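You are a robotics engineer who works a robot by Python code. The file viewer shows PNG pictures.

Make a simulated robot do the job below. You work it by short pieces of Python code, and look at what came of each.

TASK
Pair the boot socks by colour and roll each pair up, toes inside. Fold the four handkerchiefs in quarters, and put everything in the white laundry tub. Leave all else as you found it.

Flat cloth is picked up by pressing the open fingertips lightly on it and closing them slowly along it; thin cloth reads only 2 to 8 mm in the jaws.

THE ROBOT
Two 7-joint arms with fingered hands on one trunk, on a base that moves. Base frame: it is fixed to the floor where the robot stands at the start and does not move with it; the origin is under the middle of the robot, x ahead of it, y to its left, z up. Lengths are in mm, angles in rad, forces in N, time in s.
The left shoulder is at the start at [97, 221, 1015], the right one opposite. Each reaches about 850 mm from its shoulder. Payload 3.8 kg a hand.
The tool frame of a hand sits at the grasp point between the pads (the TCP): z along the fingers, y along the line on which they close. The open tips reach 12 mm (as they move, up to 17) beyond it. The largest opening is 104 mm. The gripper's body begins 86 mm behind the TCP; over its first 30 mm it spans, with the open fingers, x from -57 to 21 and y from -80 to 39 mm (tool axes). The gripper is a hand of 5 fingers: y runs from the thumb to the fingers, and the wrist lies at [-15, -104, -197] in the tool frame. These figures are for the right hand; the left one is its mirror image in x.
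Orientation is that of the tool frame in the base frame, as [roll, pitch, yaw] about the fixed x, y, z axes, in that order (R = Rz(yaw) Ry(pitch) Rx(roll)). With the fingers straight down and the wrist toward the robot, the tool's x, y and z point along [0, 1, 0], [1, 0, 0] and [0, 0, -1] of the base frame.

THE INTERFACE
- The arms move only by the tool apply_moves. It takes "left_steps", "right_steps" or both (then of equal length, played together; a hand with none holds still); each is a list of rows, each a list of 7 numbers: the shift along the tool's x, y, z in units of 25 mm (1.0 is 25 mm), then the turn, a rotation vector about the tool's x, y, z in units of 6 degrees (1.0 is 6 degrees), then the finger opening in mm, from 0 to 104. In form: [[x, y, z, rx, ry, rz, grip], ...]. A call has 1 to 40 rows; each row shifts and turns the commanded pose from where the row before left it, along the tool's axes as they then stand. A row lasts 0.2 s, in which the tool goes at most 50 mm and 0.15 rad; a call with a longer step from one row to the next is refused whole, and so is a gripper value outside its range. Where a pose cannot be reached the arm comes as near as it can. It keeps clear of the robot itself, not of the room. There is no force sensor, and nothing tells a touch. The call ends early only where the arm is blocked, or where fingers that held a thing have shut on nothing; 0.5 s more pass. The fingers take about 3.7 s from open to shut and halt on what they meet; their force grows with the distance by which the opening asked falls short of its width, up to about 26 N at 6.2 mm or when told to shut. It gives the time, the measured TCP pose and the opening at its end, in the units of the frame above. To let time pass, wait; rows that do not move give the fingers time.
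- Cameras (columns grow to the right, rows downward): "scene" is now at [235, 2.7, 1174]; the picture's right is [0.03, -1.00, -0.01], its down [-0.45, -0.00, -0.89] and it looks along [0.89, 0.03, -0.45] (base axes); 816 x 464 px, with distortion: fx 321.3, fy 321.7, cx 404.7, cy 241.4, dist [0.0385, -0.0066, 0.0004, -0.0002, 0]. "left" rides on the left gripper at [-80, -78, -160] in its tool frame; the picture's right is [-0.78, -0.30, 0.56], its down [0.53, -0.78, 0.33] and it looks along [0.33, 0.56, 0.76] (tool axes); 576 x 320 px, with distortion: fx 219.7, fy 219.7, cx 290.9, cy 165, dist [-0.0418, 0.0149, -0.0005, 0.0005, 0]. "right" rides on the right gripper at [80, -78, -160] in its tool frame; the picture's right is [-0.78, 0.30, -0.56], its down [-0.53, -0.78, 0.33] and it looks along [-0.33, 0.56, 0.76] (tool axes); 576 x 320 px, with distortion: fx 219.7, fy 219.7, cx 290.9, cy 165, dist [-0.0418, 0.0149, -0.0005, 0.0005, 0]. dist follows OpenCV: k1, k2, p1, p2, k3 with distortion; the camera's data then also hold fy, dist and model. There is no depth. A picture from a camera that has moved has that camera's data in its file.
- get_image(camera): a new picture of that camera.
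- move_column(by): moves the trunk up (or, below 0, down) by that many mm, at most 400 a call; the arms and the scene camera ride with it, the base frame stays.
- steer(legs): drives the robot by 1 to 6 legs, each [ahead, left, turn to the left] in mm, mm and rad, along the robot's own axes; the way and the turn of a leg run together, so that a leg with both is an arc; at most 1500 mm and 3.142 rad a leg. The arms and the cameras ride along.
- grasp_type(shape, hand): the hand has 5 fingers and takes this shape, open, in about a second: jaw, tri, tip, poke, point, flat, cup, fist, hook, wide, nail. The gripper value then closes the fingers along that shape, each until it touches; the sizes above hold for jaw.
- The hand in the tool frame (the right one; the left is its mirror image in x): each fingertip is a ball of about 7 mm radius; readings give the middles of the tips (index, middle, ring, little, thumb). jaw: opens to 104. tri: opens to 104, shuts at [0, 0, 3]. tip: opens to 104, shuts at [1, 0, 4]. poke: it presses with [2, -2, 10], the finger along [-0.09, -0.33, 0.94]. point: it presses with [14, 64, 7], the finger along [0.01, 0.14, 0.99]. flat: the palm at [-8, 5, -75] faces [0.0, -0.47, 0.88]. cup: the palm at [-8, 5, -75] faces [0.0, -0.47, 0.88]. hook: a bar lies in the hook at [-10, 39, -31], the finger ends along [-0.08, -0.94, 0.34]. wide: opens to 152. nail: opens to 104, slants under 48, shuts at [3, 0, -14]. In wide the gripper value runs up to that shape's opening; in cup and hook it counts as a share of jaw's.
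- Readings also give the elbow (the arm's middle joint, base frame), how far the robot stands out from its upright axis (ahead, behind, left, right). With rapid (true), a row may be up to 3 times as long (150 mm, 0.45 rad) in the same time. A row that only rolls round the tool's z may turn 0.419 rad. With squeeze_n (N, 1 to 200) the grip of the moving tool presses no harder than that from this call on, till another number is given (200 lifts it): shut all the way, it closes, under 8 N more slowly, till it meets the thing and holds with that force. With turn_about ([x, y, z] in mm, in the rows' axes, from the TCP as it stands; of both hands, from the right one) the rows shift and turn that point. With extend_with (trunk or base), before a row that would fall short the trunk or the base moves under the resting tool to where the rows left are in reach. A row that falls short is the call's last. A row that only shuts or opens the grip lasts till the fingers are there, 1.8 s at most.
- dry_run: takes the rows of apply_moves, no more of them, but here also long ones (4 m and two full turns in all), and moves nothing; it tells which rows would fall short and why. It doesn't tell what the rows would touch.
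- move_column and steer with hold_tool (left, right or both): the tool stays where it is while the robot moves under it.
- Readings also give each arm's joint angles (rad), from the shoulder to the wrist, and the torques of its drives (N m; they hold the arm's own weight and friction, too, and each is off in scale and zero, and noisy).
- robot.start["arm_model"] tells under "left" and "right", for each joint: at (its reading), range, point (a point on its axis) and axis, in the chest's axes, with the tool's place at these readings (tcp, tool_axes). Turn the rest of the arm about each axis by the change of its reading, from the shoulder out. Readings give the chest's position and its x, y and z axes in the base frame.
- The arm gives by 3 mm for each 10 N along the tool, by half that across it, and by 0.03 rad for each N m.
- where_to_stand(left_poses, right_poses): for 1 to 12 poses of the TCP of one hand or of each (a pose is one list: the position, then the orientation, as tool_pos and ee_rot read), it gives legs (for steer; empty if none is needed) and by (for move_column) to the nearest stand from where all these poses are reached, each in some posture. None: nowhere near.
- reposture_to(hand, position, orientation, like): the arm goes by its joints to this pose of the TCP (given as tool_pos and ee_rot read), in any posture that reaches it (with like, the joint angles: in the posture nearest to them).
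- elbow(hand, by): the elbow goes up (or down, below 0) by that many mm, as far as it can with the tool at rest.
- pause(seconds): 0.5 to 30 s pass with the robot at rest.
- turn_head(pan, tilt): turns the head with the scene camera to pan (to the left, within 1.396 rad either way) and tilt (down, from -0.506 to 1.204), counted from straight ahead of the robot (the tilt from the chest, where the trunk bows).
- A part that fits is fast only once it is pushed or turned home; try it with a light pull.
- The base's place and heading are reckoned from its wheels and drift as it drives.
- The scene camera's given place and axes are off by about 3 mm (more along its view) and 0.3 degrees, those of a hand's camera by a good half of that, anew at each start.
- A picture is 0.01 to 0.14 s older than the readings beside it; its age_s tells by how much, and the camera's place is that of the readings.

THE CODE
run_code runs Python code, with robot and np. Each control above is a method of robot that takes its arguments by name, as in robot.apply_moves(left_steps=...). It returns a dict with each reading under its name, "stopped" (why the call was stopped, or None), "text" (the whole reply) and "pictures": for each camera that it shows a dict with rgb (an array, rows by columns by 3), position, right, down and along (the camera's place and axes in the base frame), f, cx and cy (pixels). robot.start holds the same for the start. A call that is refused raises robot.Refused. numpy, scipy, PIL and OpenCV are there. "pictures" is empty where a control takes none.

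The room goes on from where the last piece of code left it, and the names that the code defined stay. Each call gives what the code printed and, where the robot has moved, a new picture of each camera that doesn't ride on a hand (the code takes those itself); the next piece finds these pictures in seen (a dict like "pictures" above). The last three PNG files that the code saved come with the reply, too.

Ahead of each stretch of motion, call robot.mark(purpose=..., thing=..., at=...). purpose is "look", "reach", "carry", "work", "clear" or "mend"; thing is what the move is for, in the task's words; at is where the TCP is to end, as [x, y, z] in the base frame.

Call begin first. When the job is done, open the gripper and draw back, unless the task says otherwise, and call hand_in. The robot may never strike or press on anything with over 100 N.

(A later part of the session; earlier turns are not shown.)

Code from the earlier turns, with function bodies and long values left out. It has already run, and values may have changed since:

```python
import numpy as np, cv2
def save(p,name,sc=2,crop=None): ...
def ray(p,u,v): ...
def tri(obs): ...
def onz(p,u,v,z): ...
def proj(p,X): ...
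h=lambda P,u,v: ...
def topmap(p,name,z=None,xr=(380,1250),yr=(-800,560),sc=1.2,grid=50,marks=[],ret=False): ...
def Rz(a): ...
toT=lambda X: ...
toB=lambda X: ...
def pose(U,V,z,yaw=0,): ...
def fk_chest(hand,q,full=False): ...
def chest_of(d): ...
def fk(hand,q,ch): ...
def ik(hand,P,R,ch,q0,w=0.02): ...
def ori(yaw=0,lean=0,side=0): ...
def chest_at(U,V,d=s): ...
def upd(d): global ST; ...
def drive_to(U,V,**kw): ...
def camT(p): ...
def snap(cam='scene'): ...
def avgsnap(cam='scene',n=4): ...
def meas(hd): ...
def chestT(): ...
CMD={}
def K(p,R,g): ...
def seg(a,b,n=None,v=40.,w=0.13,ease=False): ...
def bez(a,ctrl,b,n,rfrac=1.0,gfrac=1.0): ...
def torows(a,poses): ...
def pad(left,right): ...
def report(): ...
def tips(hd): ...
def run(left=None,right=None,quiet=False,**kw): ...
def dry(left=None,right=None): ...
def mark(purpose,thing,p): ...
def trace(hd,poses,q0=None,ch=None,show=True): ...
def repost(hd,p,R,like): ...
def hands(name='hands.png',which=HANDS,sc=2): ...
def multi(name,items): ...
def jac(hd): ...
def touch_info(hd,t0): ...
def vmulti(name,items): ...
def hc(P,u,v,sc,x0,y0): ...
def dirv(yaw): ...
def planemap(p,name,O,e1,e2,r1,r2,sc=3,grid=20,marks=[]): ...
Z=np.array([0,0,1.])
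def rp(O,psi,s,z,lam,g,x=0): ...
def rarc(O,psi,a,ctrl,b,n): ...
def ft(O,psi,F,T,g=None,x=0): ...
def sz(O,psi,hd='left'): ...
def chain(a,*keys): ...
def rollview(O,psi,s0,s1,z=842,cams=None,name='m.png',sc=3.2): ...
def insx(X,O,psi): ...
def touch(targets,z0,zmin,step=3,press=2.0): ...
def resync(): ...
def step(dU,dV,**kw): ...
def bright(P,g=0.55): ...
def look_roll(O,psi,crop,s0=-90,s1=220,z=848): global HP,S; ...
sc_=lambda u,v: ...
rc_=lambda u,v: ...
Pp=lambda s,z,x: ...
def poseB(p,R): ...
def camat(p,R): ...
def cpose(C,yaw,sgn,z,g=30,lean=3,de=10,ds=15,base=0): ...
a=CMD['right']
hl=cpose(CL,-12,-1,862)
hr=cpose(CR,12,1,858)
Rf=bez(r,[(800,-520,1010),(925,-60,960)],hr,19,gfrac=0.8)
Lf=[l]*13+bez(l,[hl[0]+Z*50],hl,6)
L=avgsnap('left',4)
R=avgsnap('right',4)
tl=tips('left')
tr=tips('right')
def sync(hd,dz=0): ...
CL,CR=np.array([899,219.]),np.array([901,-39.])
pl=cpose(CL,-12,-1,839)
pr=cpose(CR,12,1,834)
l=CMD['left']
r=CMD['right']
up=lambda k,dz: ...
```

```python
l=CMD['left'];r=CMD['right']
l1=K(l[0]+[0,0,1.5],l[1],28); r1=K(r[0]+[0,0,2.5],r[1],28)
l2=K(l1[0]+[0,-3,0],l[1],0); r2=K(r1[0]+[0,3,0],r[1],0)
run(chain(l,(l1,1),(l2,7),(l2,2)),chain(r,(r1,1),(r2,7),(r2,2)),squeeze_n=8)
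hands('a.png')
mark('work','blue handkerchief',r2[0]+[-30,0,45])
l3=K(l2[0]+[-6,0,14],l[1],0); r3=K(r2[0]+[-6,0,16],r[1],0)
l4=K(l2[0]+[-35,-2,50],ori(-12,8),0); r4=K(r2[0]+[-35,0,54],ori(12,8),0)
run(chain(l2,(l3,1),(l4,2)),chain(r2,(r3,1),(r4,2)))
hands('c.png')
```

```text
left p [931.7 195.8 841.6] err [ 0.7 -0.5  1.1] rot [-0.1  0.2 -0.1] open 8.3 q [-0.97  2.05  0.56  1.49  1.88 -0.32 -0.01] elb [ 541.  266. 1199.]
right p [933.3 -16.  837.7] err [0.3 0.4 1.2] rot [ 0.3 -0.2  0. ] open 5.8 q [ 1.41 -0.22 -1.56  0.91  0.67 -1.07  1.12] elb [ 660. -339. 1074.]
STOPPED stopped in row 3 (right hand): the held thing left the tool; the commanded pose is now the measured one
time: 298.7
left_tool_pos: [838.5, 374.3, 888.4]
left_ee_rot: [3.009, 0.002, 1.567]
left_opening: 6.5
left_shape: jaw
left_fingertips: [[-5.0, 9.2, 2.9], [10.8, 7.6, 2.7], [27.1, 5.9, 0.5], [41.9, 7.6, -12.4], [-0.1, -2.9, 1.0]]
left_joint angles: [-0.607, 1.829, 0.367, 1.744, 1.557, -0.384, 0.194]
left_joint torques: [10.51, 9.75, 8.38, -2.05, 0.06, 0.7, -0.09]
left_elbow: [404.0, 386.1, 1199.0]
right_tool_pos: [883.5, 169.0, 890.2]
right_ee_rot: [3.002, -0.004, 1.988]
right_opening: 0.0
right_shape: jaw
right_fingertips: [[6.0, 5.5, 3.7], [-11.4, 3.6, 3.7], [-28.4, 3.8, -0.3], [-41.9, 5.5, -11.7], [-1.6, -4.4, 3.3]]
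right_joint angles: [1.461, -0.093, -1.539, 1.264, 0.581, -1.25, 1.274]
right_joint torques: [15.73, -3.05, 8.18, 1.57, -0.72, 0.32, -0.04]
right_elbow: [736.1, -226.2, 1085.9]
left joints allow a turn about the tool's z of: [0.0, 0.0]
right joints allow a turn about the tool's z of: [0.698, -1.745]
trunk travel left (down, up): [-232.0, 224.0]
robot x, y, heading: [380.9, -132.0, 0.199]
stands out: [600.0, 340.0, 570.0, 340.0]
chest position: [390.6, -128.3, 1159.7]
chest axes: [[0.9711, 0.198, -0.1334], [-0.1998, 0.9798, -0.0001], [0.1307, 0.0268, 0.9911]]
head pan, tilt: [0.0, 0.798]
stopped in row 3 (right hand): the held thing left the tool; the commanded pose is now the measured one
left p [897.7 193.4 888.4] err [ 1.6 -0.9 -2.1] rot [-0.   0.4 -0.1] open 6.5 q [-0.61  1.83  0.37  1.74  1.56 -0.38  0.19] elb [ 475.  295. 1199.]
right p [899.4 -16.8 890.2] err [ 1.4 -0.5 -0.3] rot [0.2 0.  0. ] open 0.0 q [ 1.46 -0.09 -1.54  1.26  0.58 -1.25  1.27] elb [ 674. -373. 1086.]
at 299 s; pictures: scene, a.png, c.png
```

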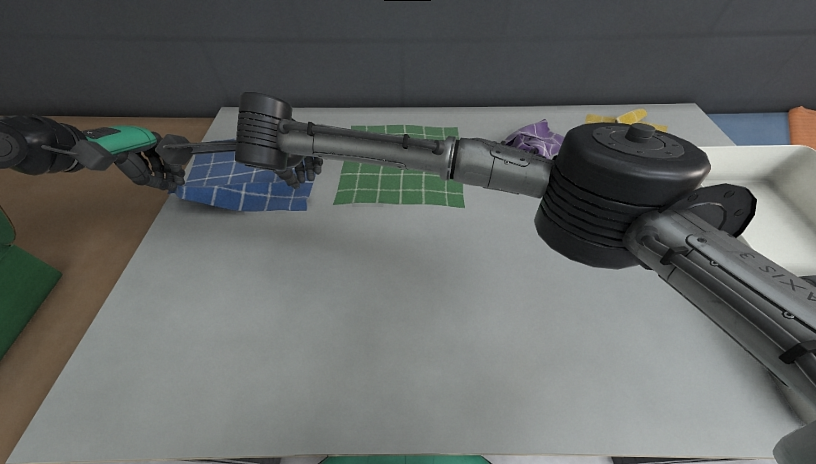

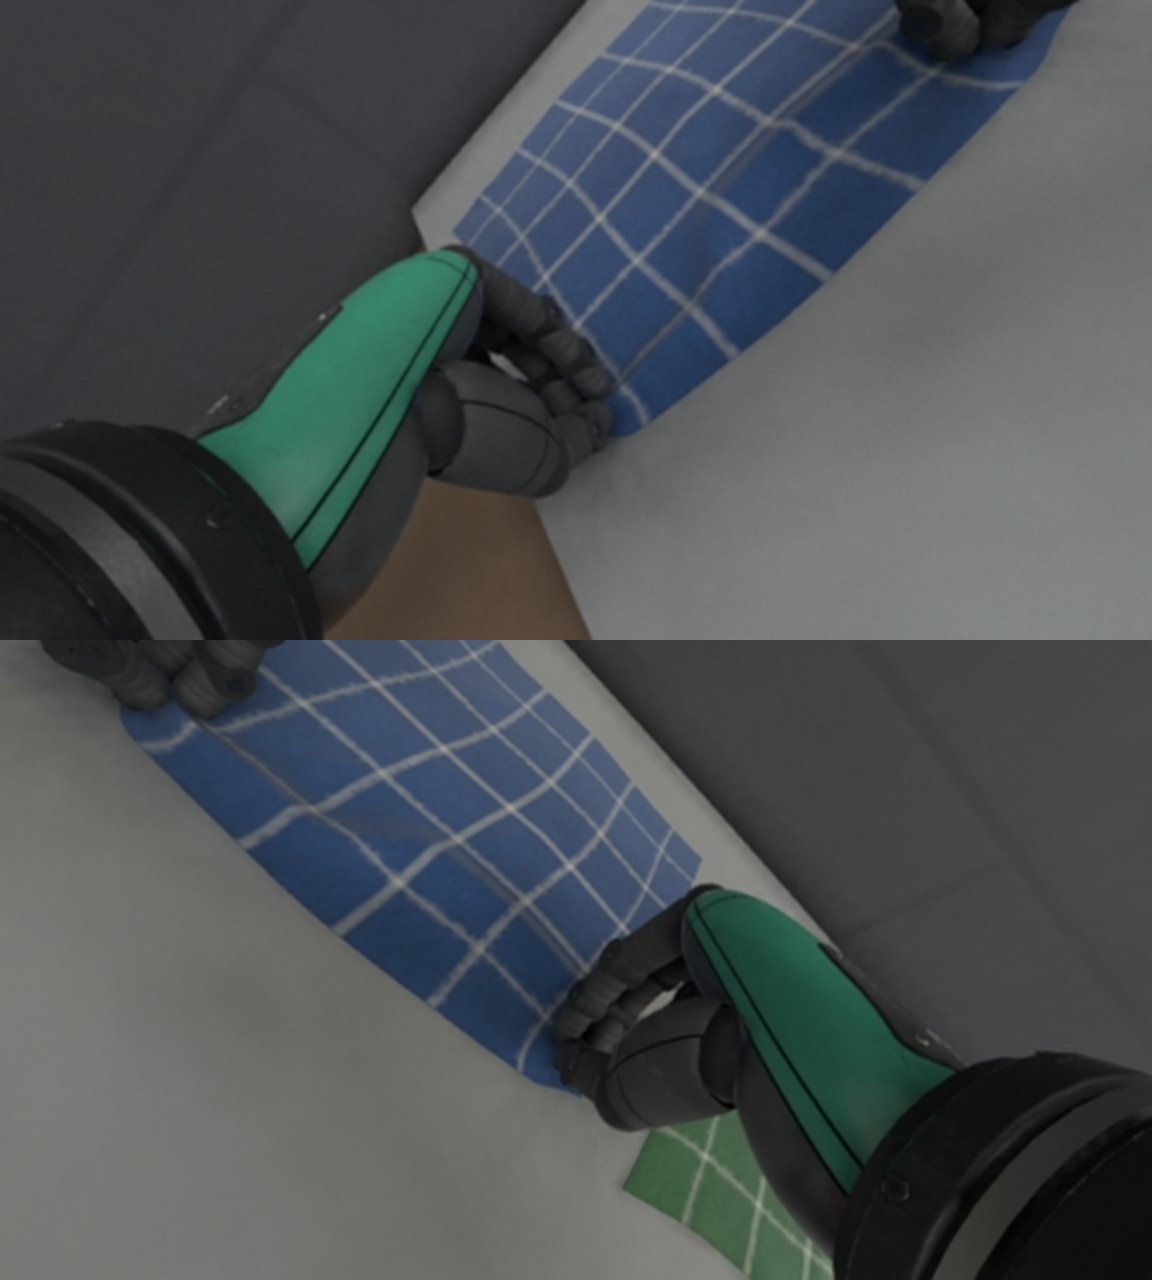

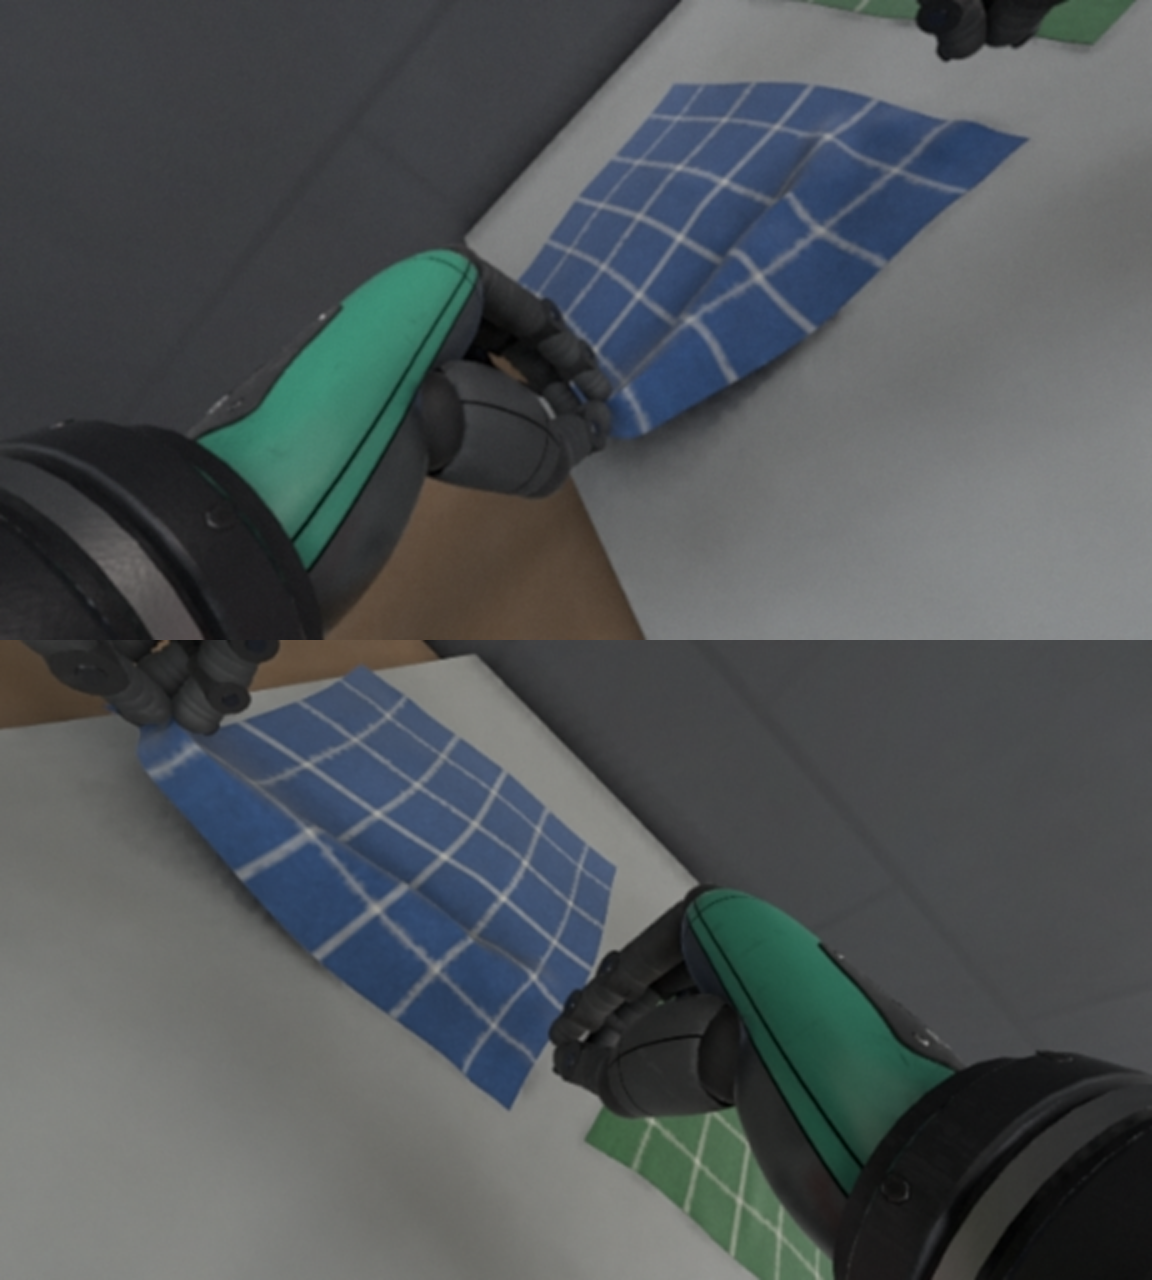

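```python
sync('left',0.5);sync('right',-0.5)
P=avgsnap('scene',4);L=avgsnap('left',5);R=avgsnap('right',5)
save(bright(L,0.7),'a.png',7,crop=(240,150,390,260))
save(bright(R,0.7),'b.png',7,crop=(30,0,190,120))
topmap(bright(R,0.7),'c.png',z=828,xr=(860,1020),yr=(-80,100),sc=5,grid=20)
```

```text
at 299 s; pictures: a.png, b.png, c.png
```

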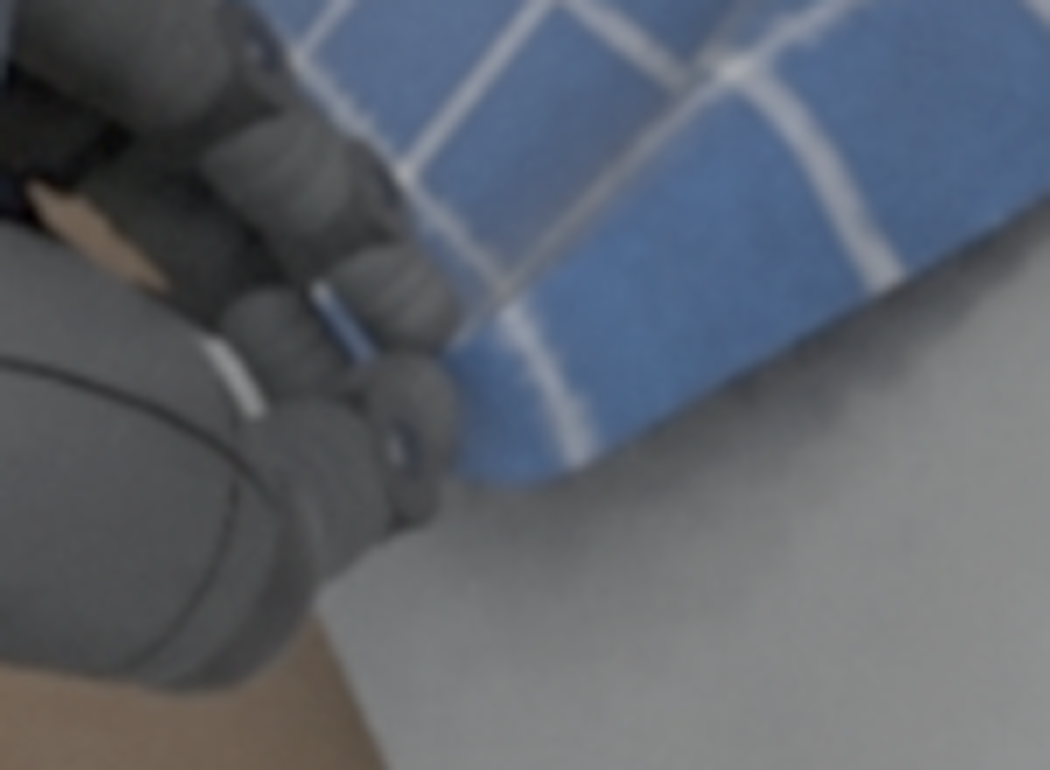

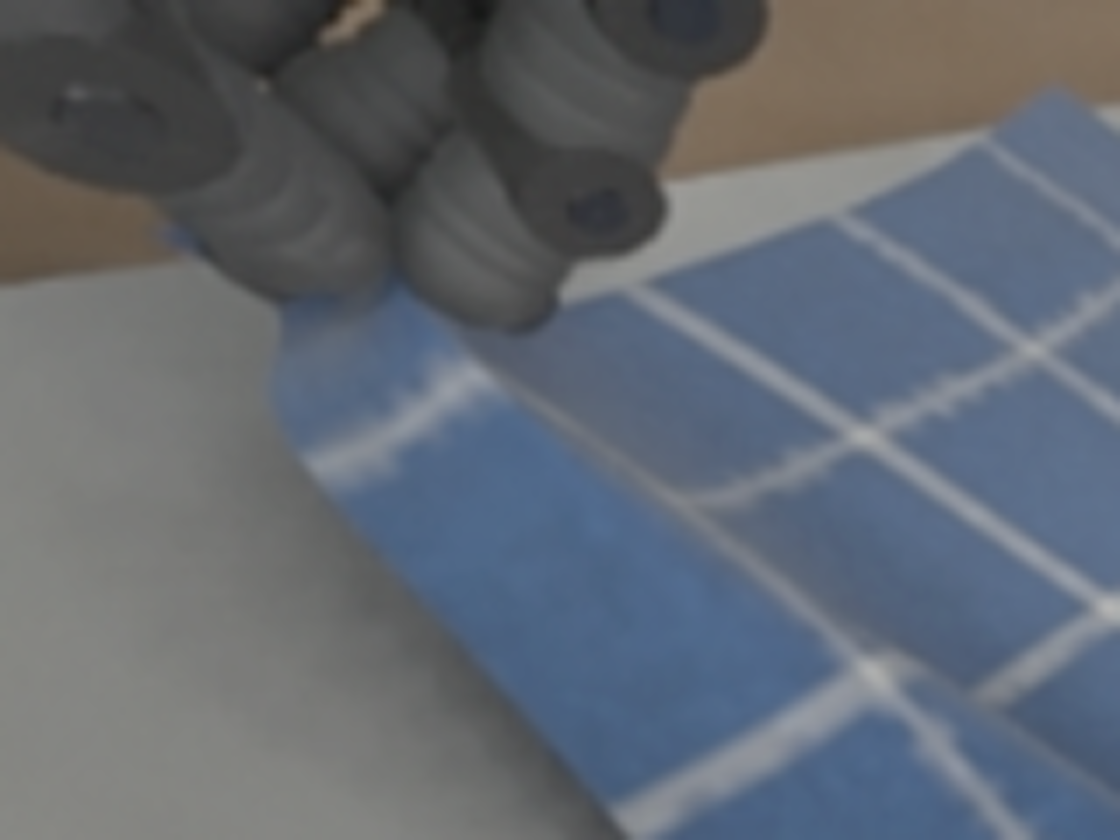

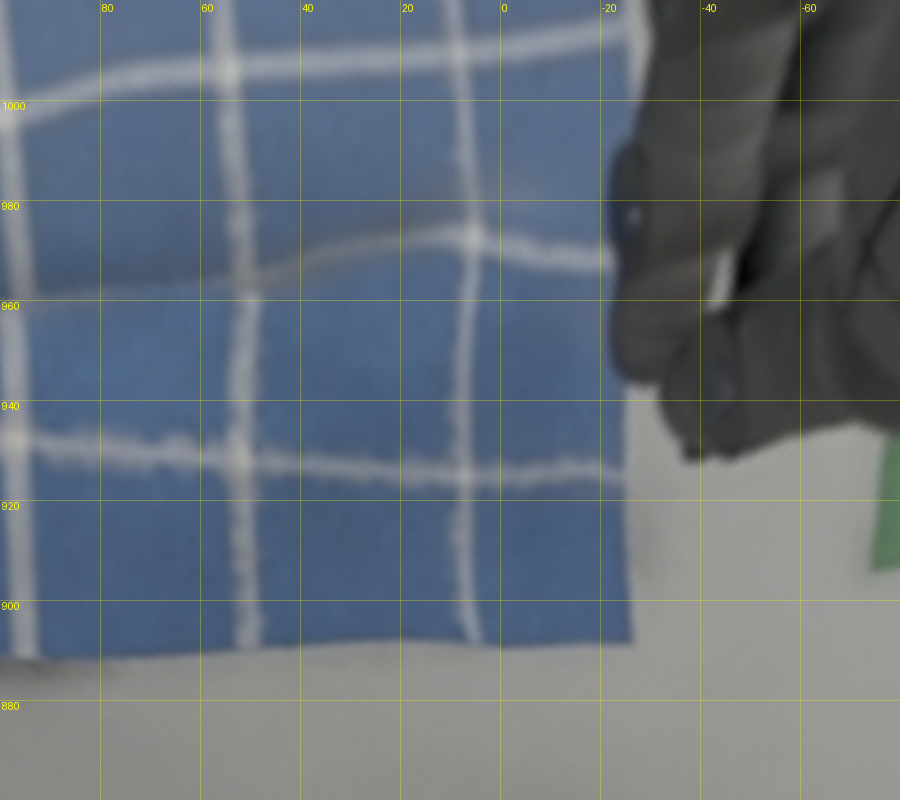

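```python
l=CMD['left'];r=CMD['right']
CR=np.array([891,-27.])
pr=cpose(CR,12,1,835,g=50,lean=2.5,de=11,ds=17)
la=K((910,200,852),ori(-12,3),0); lb=K((910,200,841),ori(-12,3),0)
pl=K(np.array([910,200,839.5])+23*dirv(-12),ori(-12,2.5),50)
Lf=chain(l,(la,2),(lb,1),(pl,9))
Rf=chain(r,(K(pr[0]+Z*40,pr[1],40),7),(up(pr,8),3),(pr,2))
mark('mend','blue handkerchief',pr[0])
run(Lf,Rf)
print(tips('left').round(1),tips('right').round(1))
hands('c.png')
```

```text
left p [931.9 194.3 845.1] err [-0.6 -1.   5.6] rot [ 0.1 -0.  -0.1] open 56.9 q [-0.96  2.06  0.55  1.49  1.88 -0.33  0.  ] elb [ 542.  265. 1202.]
right p [932.2  -3.7 839.9] err [-1.6 -0.4  4.9] rot [0.2 0.2 0.1] open 49.0 q [ 1.39 -0.28 -1.51  0.81  0.66 -1.08  1.07] elb [ 653. -319. 1073.]
[[962.1 181.5 842. ]
 [965.3 198.9 842.1]
 [969.  213.8 847.2]
 [973.1 228.8 858.4]
 [894.3 202.8 840.2]] [[962.4   8.3 837.5]
 [966.4  -8.2 836.9]
 [969.2 -24.5 839.8]
 [973.6 -37.9 854.4]
 [901.1 -10.6 835.3]]
at 302 s; pictures: scene, c.png
```

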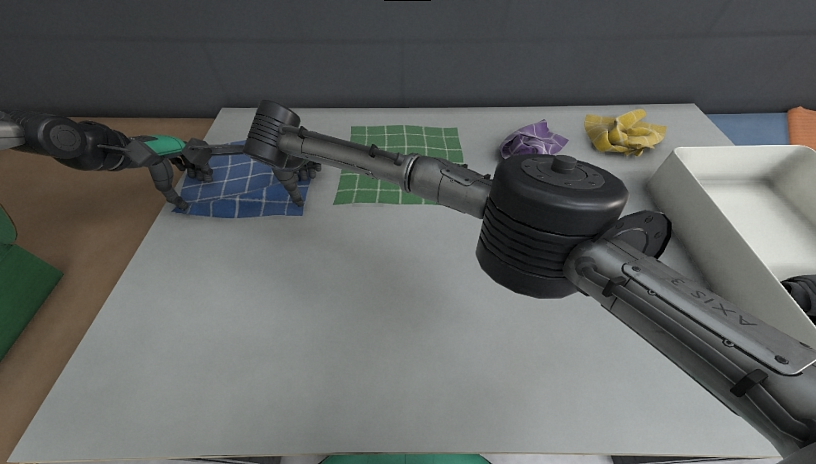

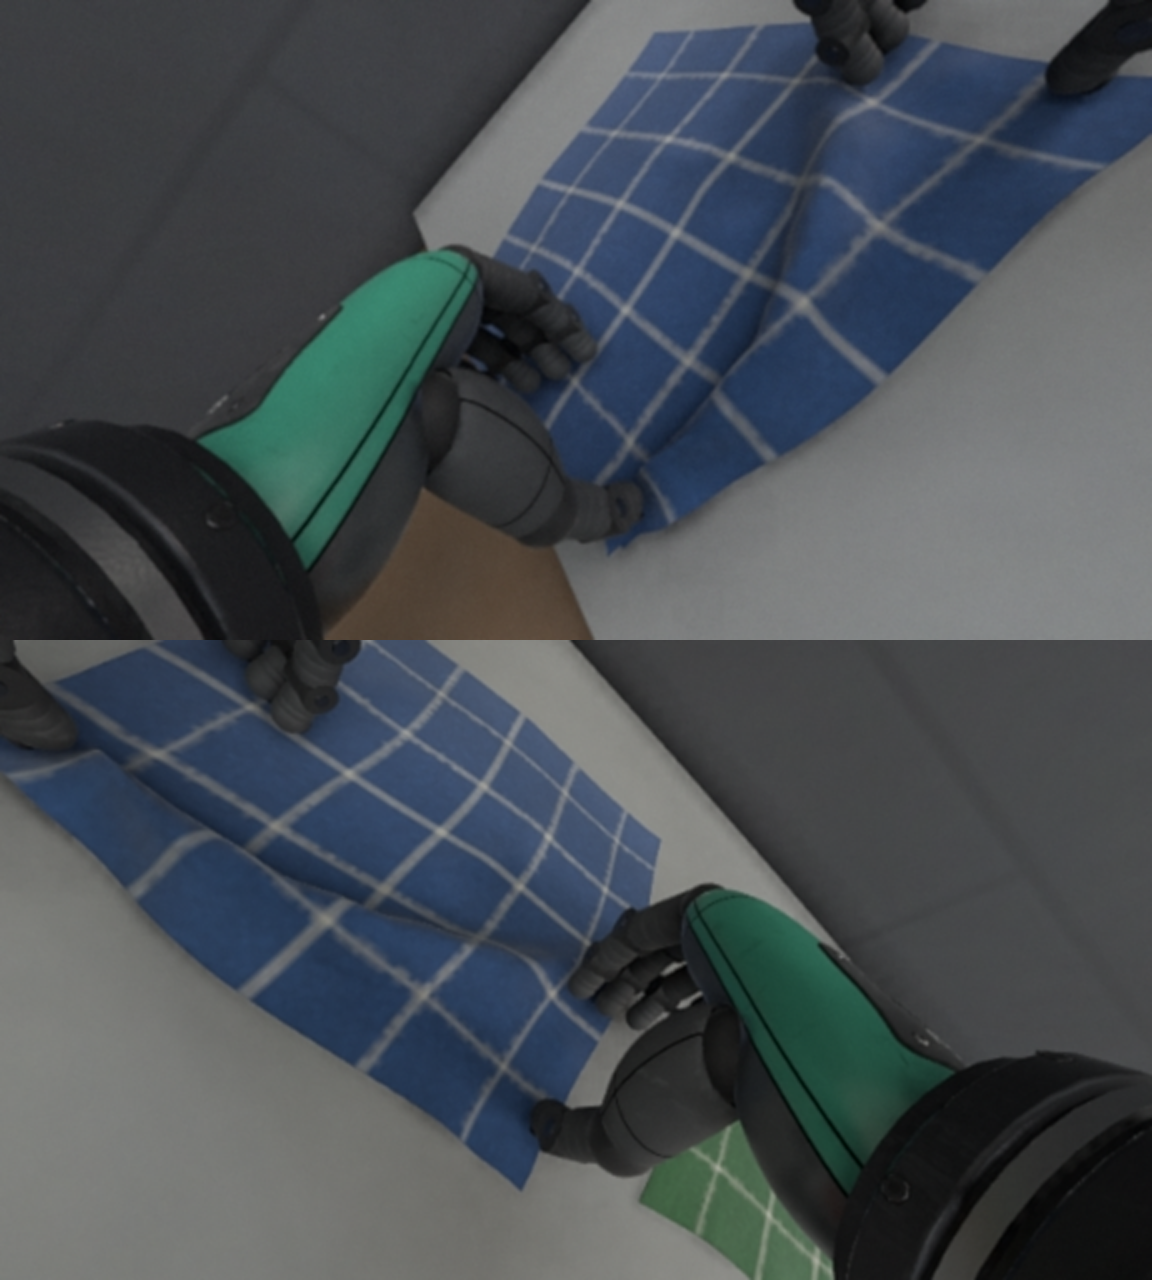

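```python
l=CMD['left'];r=CMD['right']
l1=K(l[0]+[0,0,0.5],ori(-12,0),48); r1=K(r[0]+[0,0,0.5],ori(12,1.5),48)
l2=K(l1[0]+[0,-4,-1.5],ori(-12,1),0); r2=K(r1[0]+[0,4,-1.5],ori(12,1.5),0)
Lf=chain(l,(l1,1),(l2,12));Rf=chain(r,(r1,1),(r2,12))
run(Lf[:7],Rf[:7]); print(tips('left').round(1)[[0,1,4]].tolist(),tips('right').round(1)[[0,1,4]].tolist())
hands('a.png')
run(Lf[7:]+[l2],Rf[7:]+[r2]); print(tips('left').round(1)[[0,1,4]].tolist(),tips('right').round(1)[[0,1,4]].tolist())
hands('c.png')
```

```text
left p [931.9 193.3 843.6] err [-0.6  0.1  4.4] rot [ 0.1  0.1 -0.1] open 26.6 q [-0.97  2.08  0.56  1.47  1.9  -0.37 -0.01] elb [ 548.  262. 1202.]
right p [932.4  -1.5 837.7] err [-1.4 -0.2  3. ] rot [-0.1 -0.2  0.1] open 22.0 q [ 1.39 -0.31 -1.5   0.77  0.67 -1.07  1.04] elb [ 651. -312. 1074.]
[[949.6, 183.8, 839.6], [952.2, 200.0, 839.7], [908.4, 199.6, 841.1]] [[944.5, 8.0, 835.0], [951.6, -8.4, 835.2], [922.8, -2.2, 836.5]]
left p [932.3 191.6 842.3] err [-0.2  0.4  3.8] rot [ 0.1 -0.1 -0.1] open 9.0 q [-0.97  2.08  0.56  1.48  1.89 -0.35  0.  ] elb [ 548.  262. 1203.]
right p [9.338e+02 7.000e-01 8.380e+02] err [ 0.  -0.1  4. ] rot [ 0.1 -0.3  0.1] open 10.1 q [ 1.39 -0.32 -1.5   0.75  0.67 -1.06  1.04] elb [ 649. -309. 1075.]
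[[937.4, 184.4, 839.2], [944.8, 200.2, 839.2], [925.0, 192.2, 840.9]] [[942.0, 7.0, 835.0], [948.0, -7.3, 834.9], [929.7, -0.3, 836.8]]
at 306 s; pictures: scene, a.png, c.png
```

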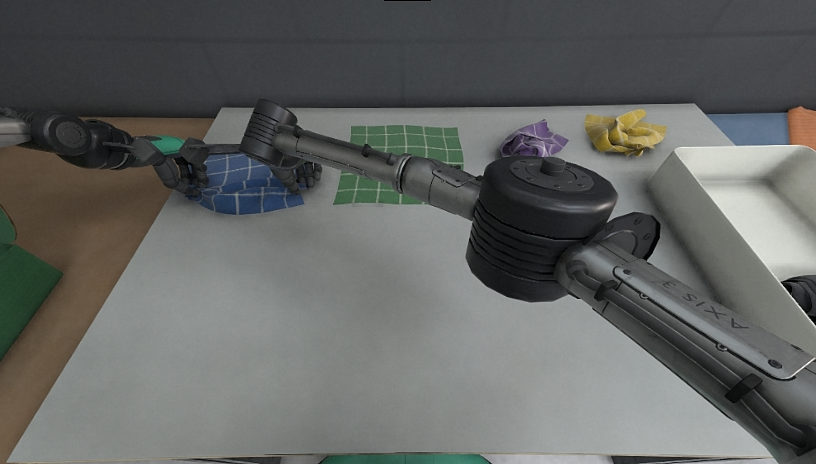

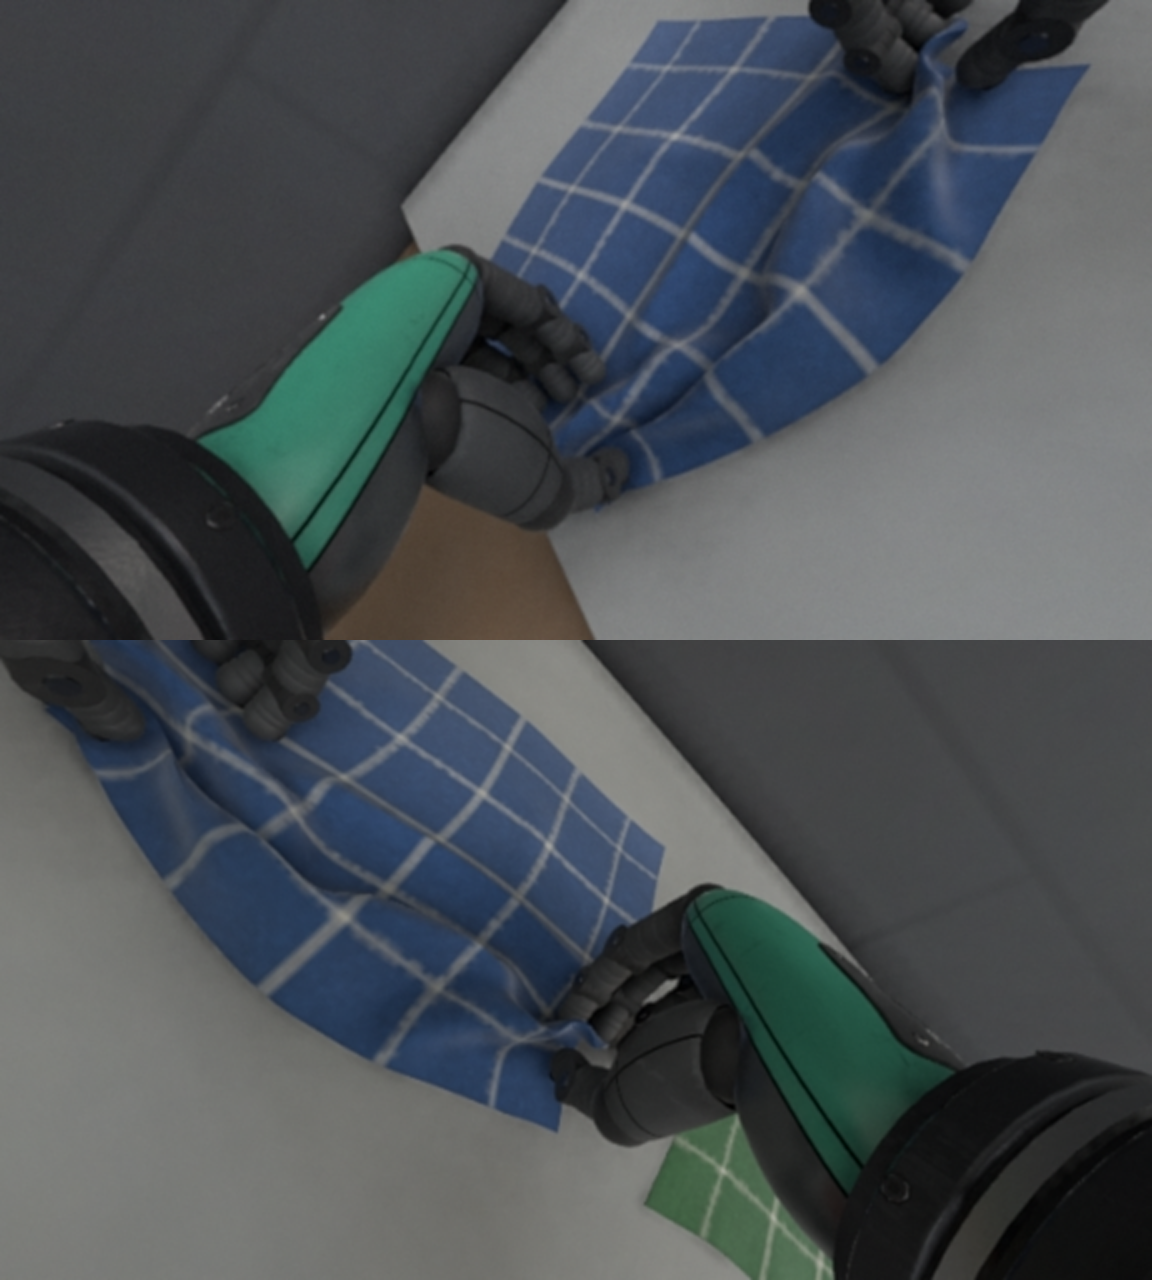

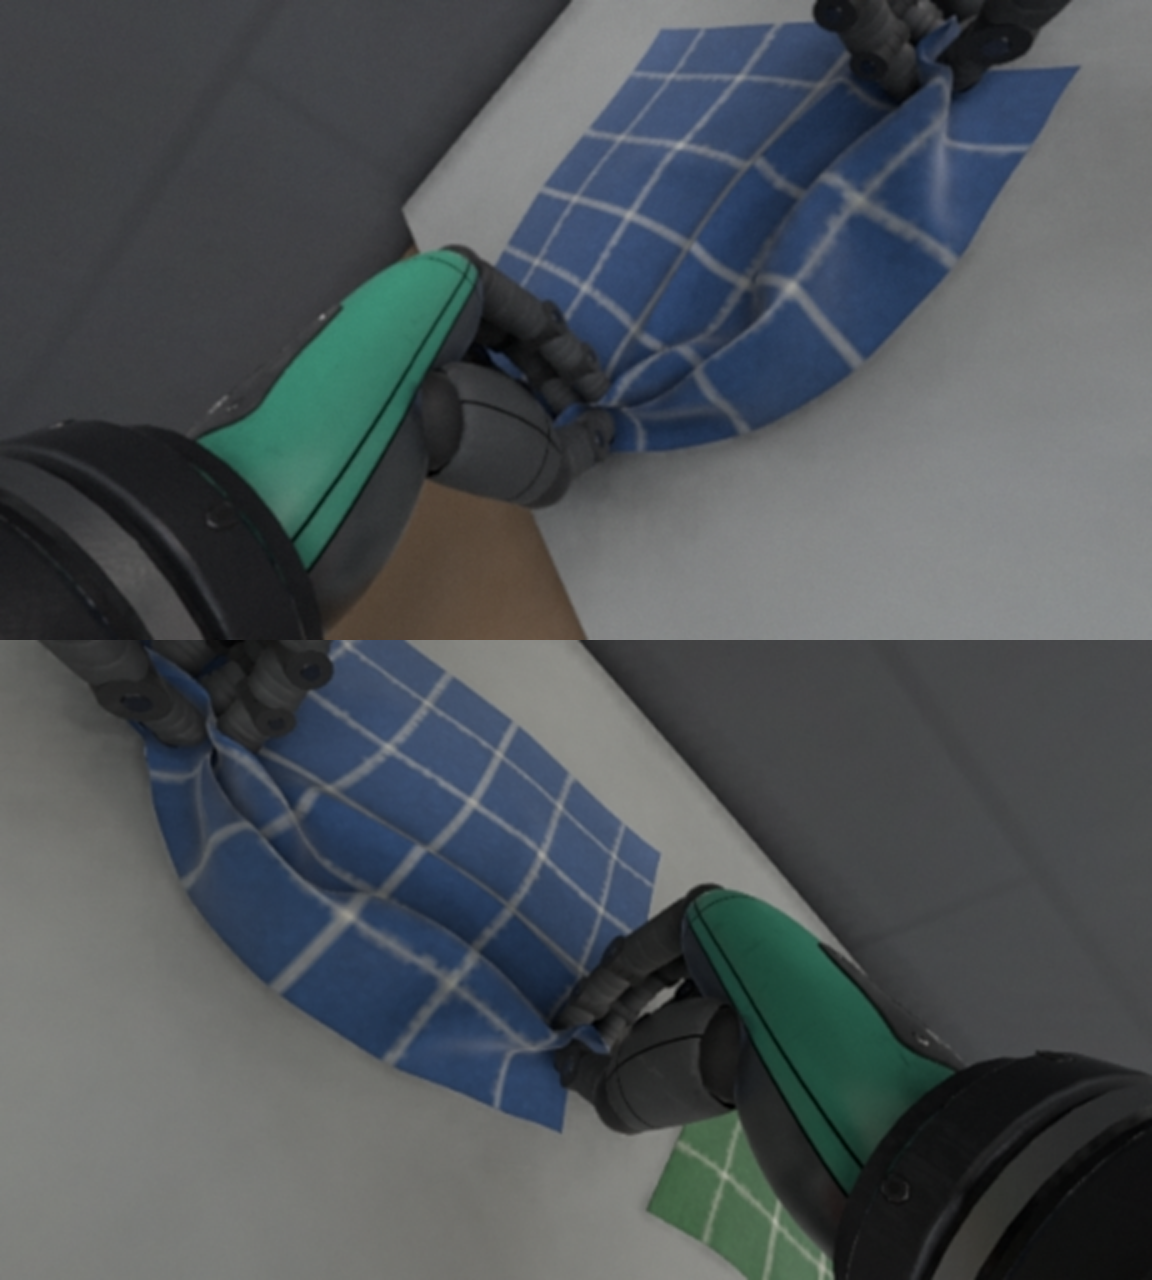

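```python
l=CMD['left'];r=CMD['right']
def sh(k,d,R=None,g=None): return K(k[0]+np.array(d,float),k[1] if R is None else R,k[2] if g is None else g)
l1=sh(l,(-8,0,14));r1=sh(r,(-8,0,15))
l2=K((830,155,868),ori(-6,3),0);r2=K((815,-40,864),ori(6,3),0)
l3=K((790,140,852),ori(-3,3),0);r3=K((770,-55,848),ori(3,3),0)
mark('mend','blue handkerchief',r3[0])
run(chain(l,(l1,1),(l2,4),(l3,2)),chain(r,(r1,1),(r2,4),(r3,2)))
hands('c.png')
P=avgsnap('scene',3);topmap(P,'a.png',z=830,xr=(660,1060),yr=(-130,230),sc=2.5,grid=20)
```

```text
left p [789.  140.9 852.3] err [-1.   0.9  0.3] rot [-0.  -0.2  0.2] open 7.2 q [ 0.1   1.79 -0.44  2.2   0.76 -0.56  1.09] elb [ 427.  303. 1207.]
right p [768.7 -54.5 849.2] err [-1.3  0.5  1.2] rot [ 0.2 -0.3 -0.1] open 4.3 q [ 1.35  0.02 -1.62  1.71  0.51 -1.61  1.63] elb [ 667. -405. 1053.]
at 308 s; pictures: scene, c.png, a.png
```

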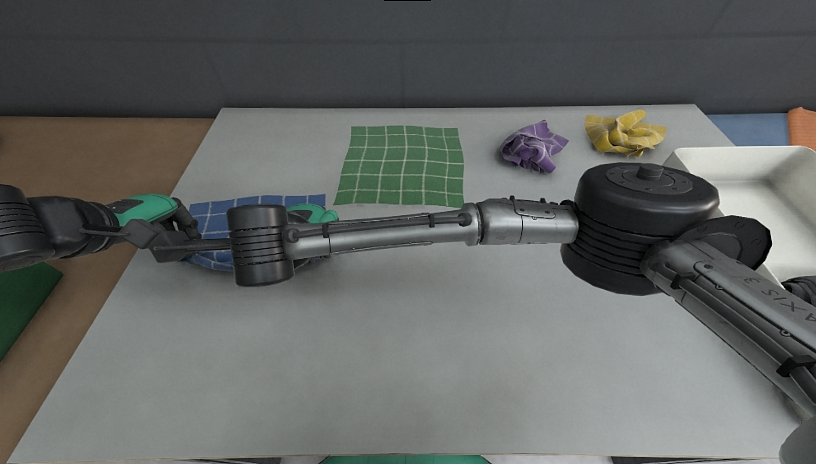

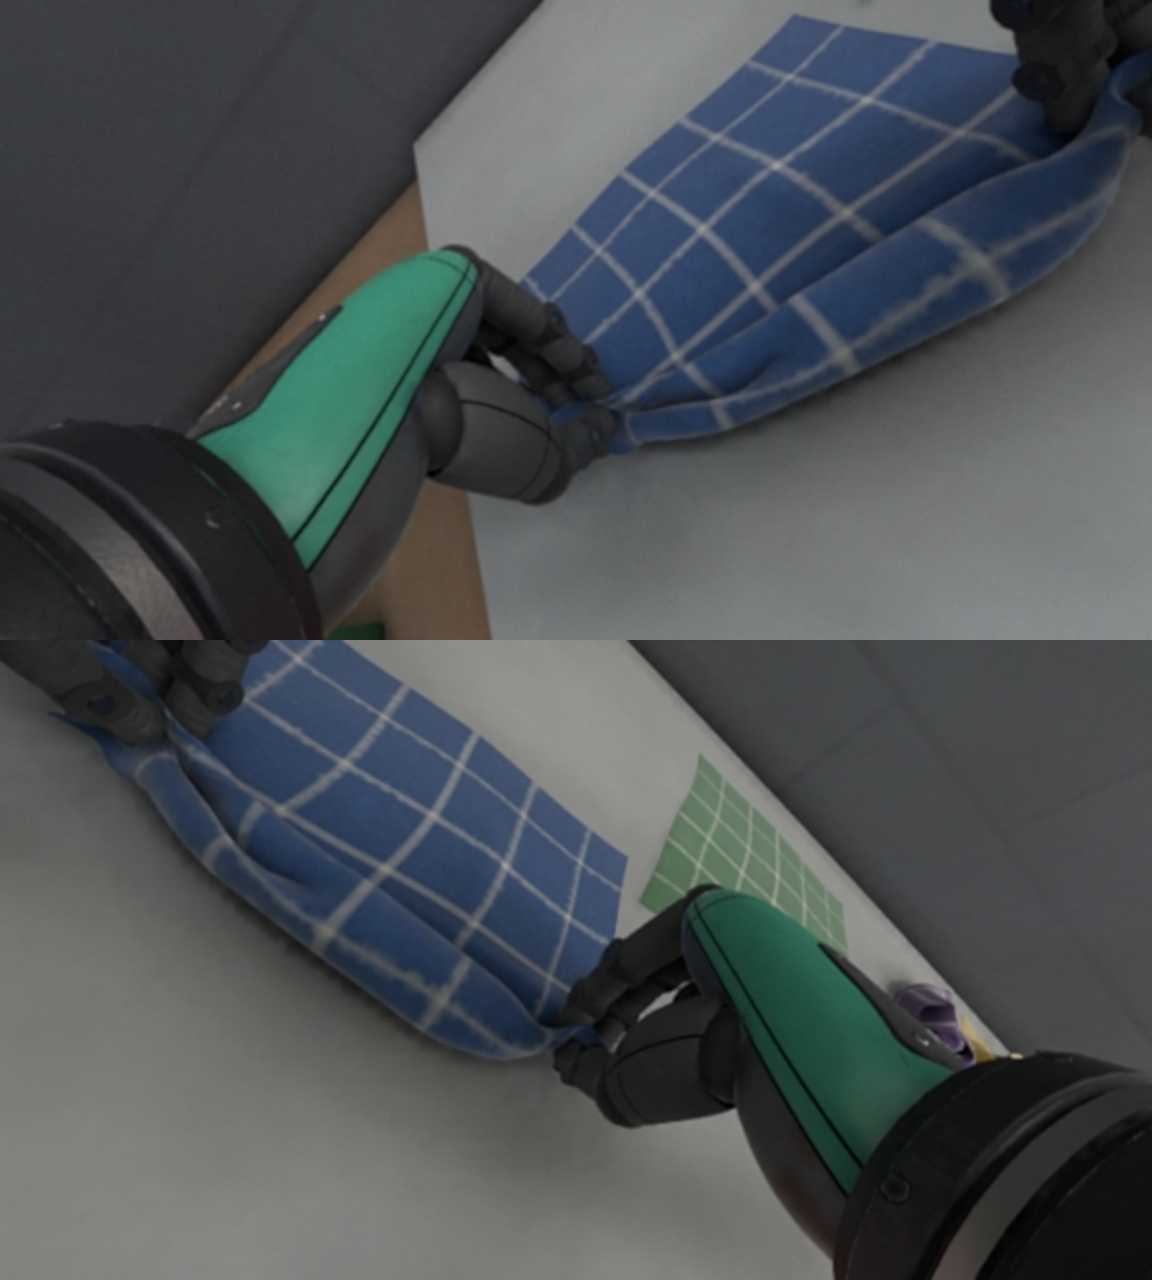

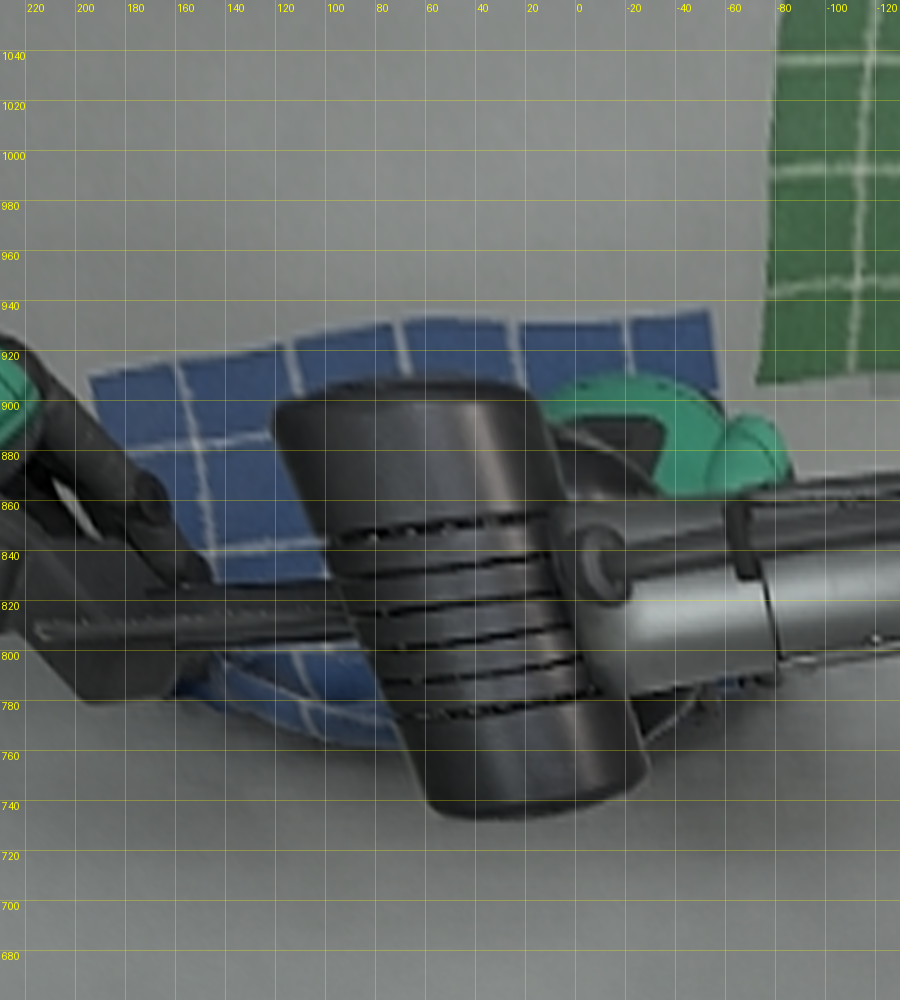

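```python
l=CMD['left'];r=CMD['right']
l1=K((775,135,925),ori(-18,-12),0);r1=K((750,-62,925),ori(18,-12),0)
Lf=seg(l,l1,4);Rf=seg(r,r1,4)
t=trace('left',Lf[-1:]);t=trace('right',Rf[-1:])
mark('mend','blue handkerchief',r1[0])
run(Lf,Rf)
hands('c.png')
```

```text
[775. 135. 925.] e 0 0 q [ 0.19  1.65 -0.15  2.1   1.49 -1.03  0.25] margin 0.41 elbow [ 425.  306. 1177.]
[750. -62. 925.] e 0 0 q [ 1.43  0.07 -1.38  1.72  0.9  -1.63  1.23] margin 0.37 elbow [ 676. -419. 1082.]
left p [774.3 135.3 925.1] err [-0.7  0.3  0.1] rot [-0.2  0.2  0. ] open 7.2 q [ 0.    2.05 -0.15  2.1   1.78 -0.67  0.21] elb [ 443.  275. 1282.]
right p [749.9 -61.8 926.3] err [-0.1  0.2  1.3] rot [-0.2  0.2  0. ] open 4.3 q [ 1.45  0.06 -1.4   1.72  0.93 -1.63  1.24] elb [ 678. -419. 1087.]
at 310 s; pictures: scene, c.png
```

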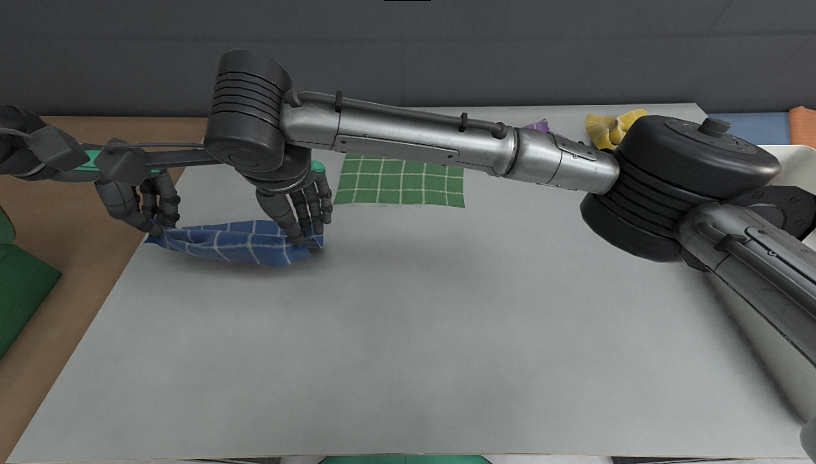

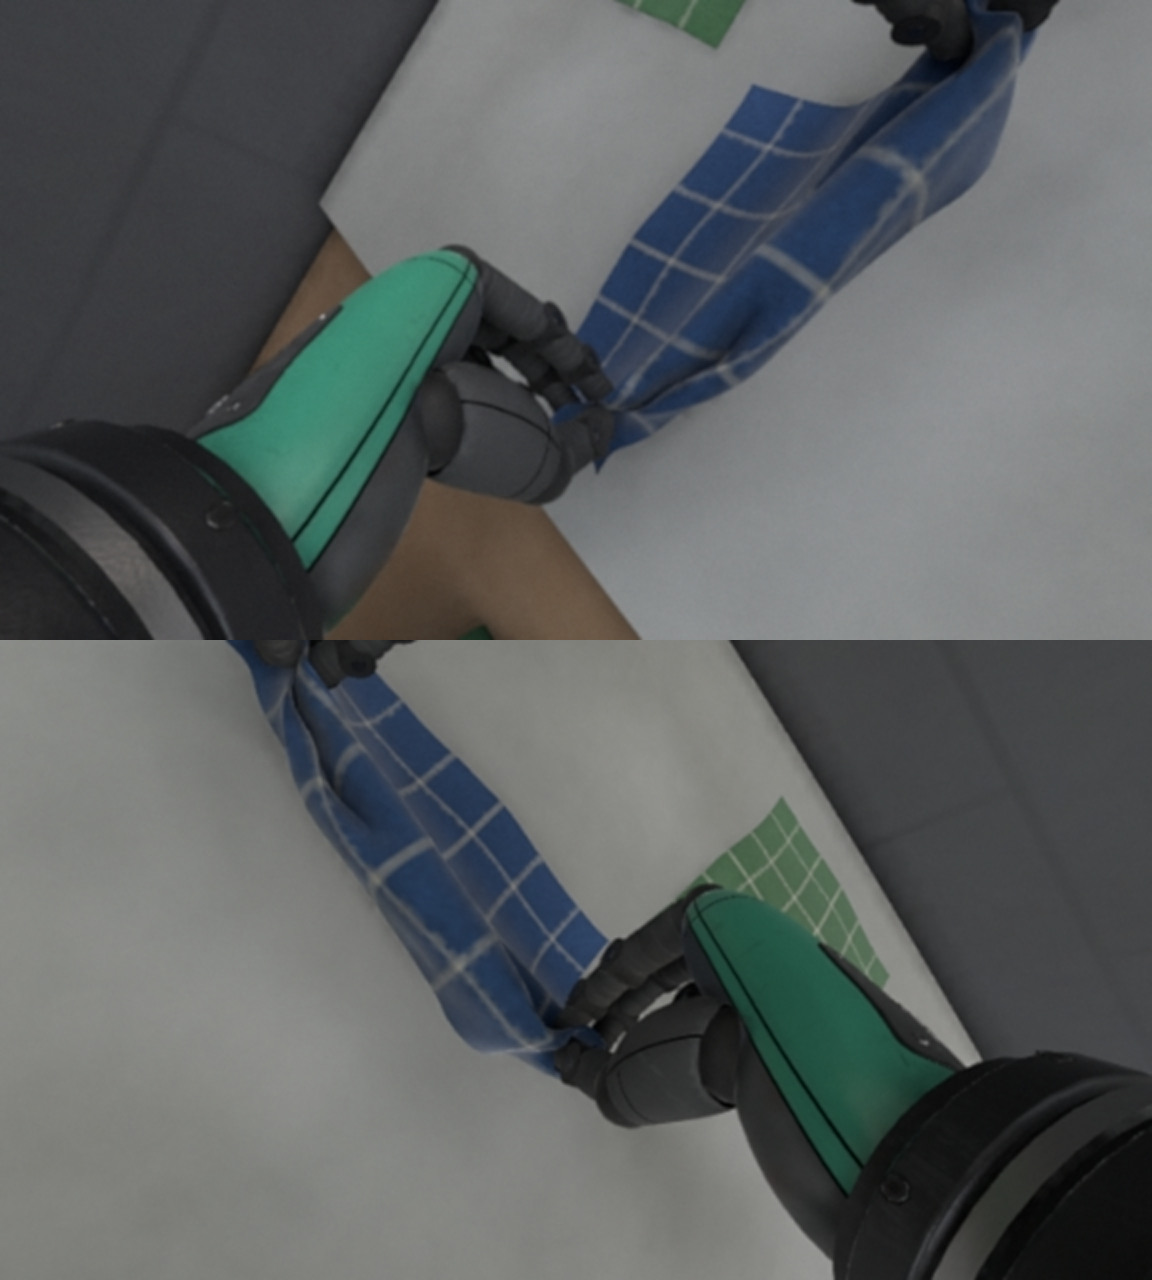

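```python
L=avgsnap('left',3);R=avgsnap('right',3)
print('far right corner',onz(L,752/2,86/2,830).round(), 'far edge mid',onz(R,505/2,(808-640)/2,827).round())
l=CMD['left'];r=CMD['right']
l1=K((735,135,886),ori(-18,-12),0);r1=K((700,-58,884),ori(18,-12),0)
l2=K((748,135,858),ori(-18,-6),0);r2=K((716,-58,855),ori(18,-6),0)
l3=K((746,135,843),ori(-18,1),0);r3=K((714,-58,838),ori(18,1),0)
l4=K(np.array([746,135,840.5])-36*dirv(-8),ori(-18,2),80);r4=K(np.array([714,-58,835.5])-20*dirv(8),ori(18,2),48)
Lf=chain(l,(l1,2),(l2,2),(l3,1));Rf=chain(r,(r1,2),(r2,2),(r3,1))
t=trace('left',Lf[-1:]+[l4]);t=trace('right',Rf[1:2]+Rf[-1:]+[r4])
```

```text
far right corner [869. -60. 830.] far edge mid [866.  58. 827.]
[746. 135. 843.] e 0 0 q [ 0.28  1.9  -0.71  2.24  1.02 -0.33  0.65] margin 0.27 elbow [ 408.  297. 1233.]
[710. 140. 840.] e 0 0 q [ 0.48  1.98 -0.98  2.33  0.82 -0.25  0.79] margin 0.18 elbow [ 382.  293. 1248.]
[700. -58. 884.] e 0 0 q [ 1.38  0.06 -1.49  1.84  0.84 -1.63  1.38] margin 0.38 elbow [ 672. -418. 1062.]
[714. -58. 838.] e 0 0 q [ 1.33  0.11 -1.66  1.9   0.52 -1.52  1.51] margin 0.49 elbow [ 666. -431. 1045.]
[694. -61. 836.] e 0 0 q [ 1.32  0.11 -1.69  1.96  0.47 -1.56  1.56] margin 0.45 elbow [ 664. -431. 1041.]
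at 310 s; pictures: none, as the robot has not moved
```

```python
l5=K(l4[0]+[10,0,45],ori(-18,2),60);r5=K(r4[0]+[20,0,45],ori(18,2),56)
Lf+=chain(l3,(l4,13),(l5,2));Rf+=chain(r3,(r4,9),(r4,4),(r5,2))
run(Lf[:18],Rf[:18]); print(tips('left').round(1)[[0,1,4]].tolist(),tips('right').round(1)[[0,1,4]].tolist())
run(Lf[18:],Rf[18:])
hands('c.png')
L=avgsnap('left',4);R=avgsnap('right',4)
topmap(L,'a.png',z=831,xr=(600,900),yr=(-110,210),sc=3,grid=20)
topmap(R,'b.png',z=827,xr=(600,900),yr=(-110,210),sc=3,grid=20)
```

```text
left p [709.6 138.8 842.2] err [-0.8 -1.2  1.7] rot [-0.2  0.1  0.2] open 83.9 q [ 0.41  2.   -0.93  2.34  0.77 -0.23  0.88] elb [ 387.  289. 1257.]
right p [693.3 -60.2 839.7] err [-0.9  0.6  4.2] rot [0.1 0.1 0. ] open 36.7 q [ 1.32  0.1  -1.68  1.96  0.48 -1.57  1.56] elb [ 665. -430. 1042.]
[[751.2, 119.6, 839.4], [758.2, 134.5, 840.1], [659.1, 155.2, 837.6]] [[714.0, -46.8, 838.0], [721.0, -63.0, 837.3], [671.3, -65.5, 836.9]]
left p [720.4 139.6 885.9] err [ 0.  -0.4  0.4] rot [-0.  -0.1  0.1] open 63.7 q [ 0.27  2.2  -0.73  2.36  0.97 -0.12  0.85] elb [ 397.  261. 1312.]
right p [713.3 -61.7 882.1] err [-0.9 -0.9  1.6] rot [-0.1 -0.   0. ] open 53.6 q [ 1.39  0.12 -1.59  1.97  0.58 -1.6   1.49] elb [ 672. -433. 1063.]
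at 315 s; pictures: scene, c.png, a.png, b.png
```

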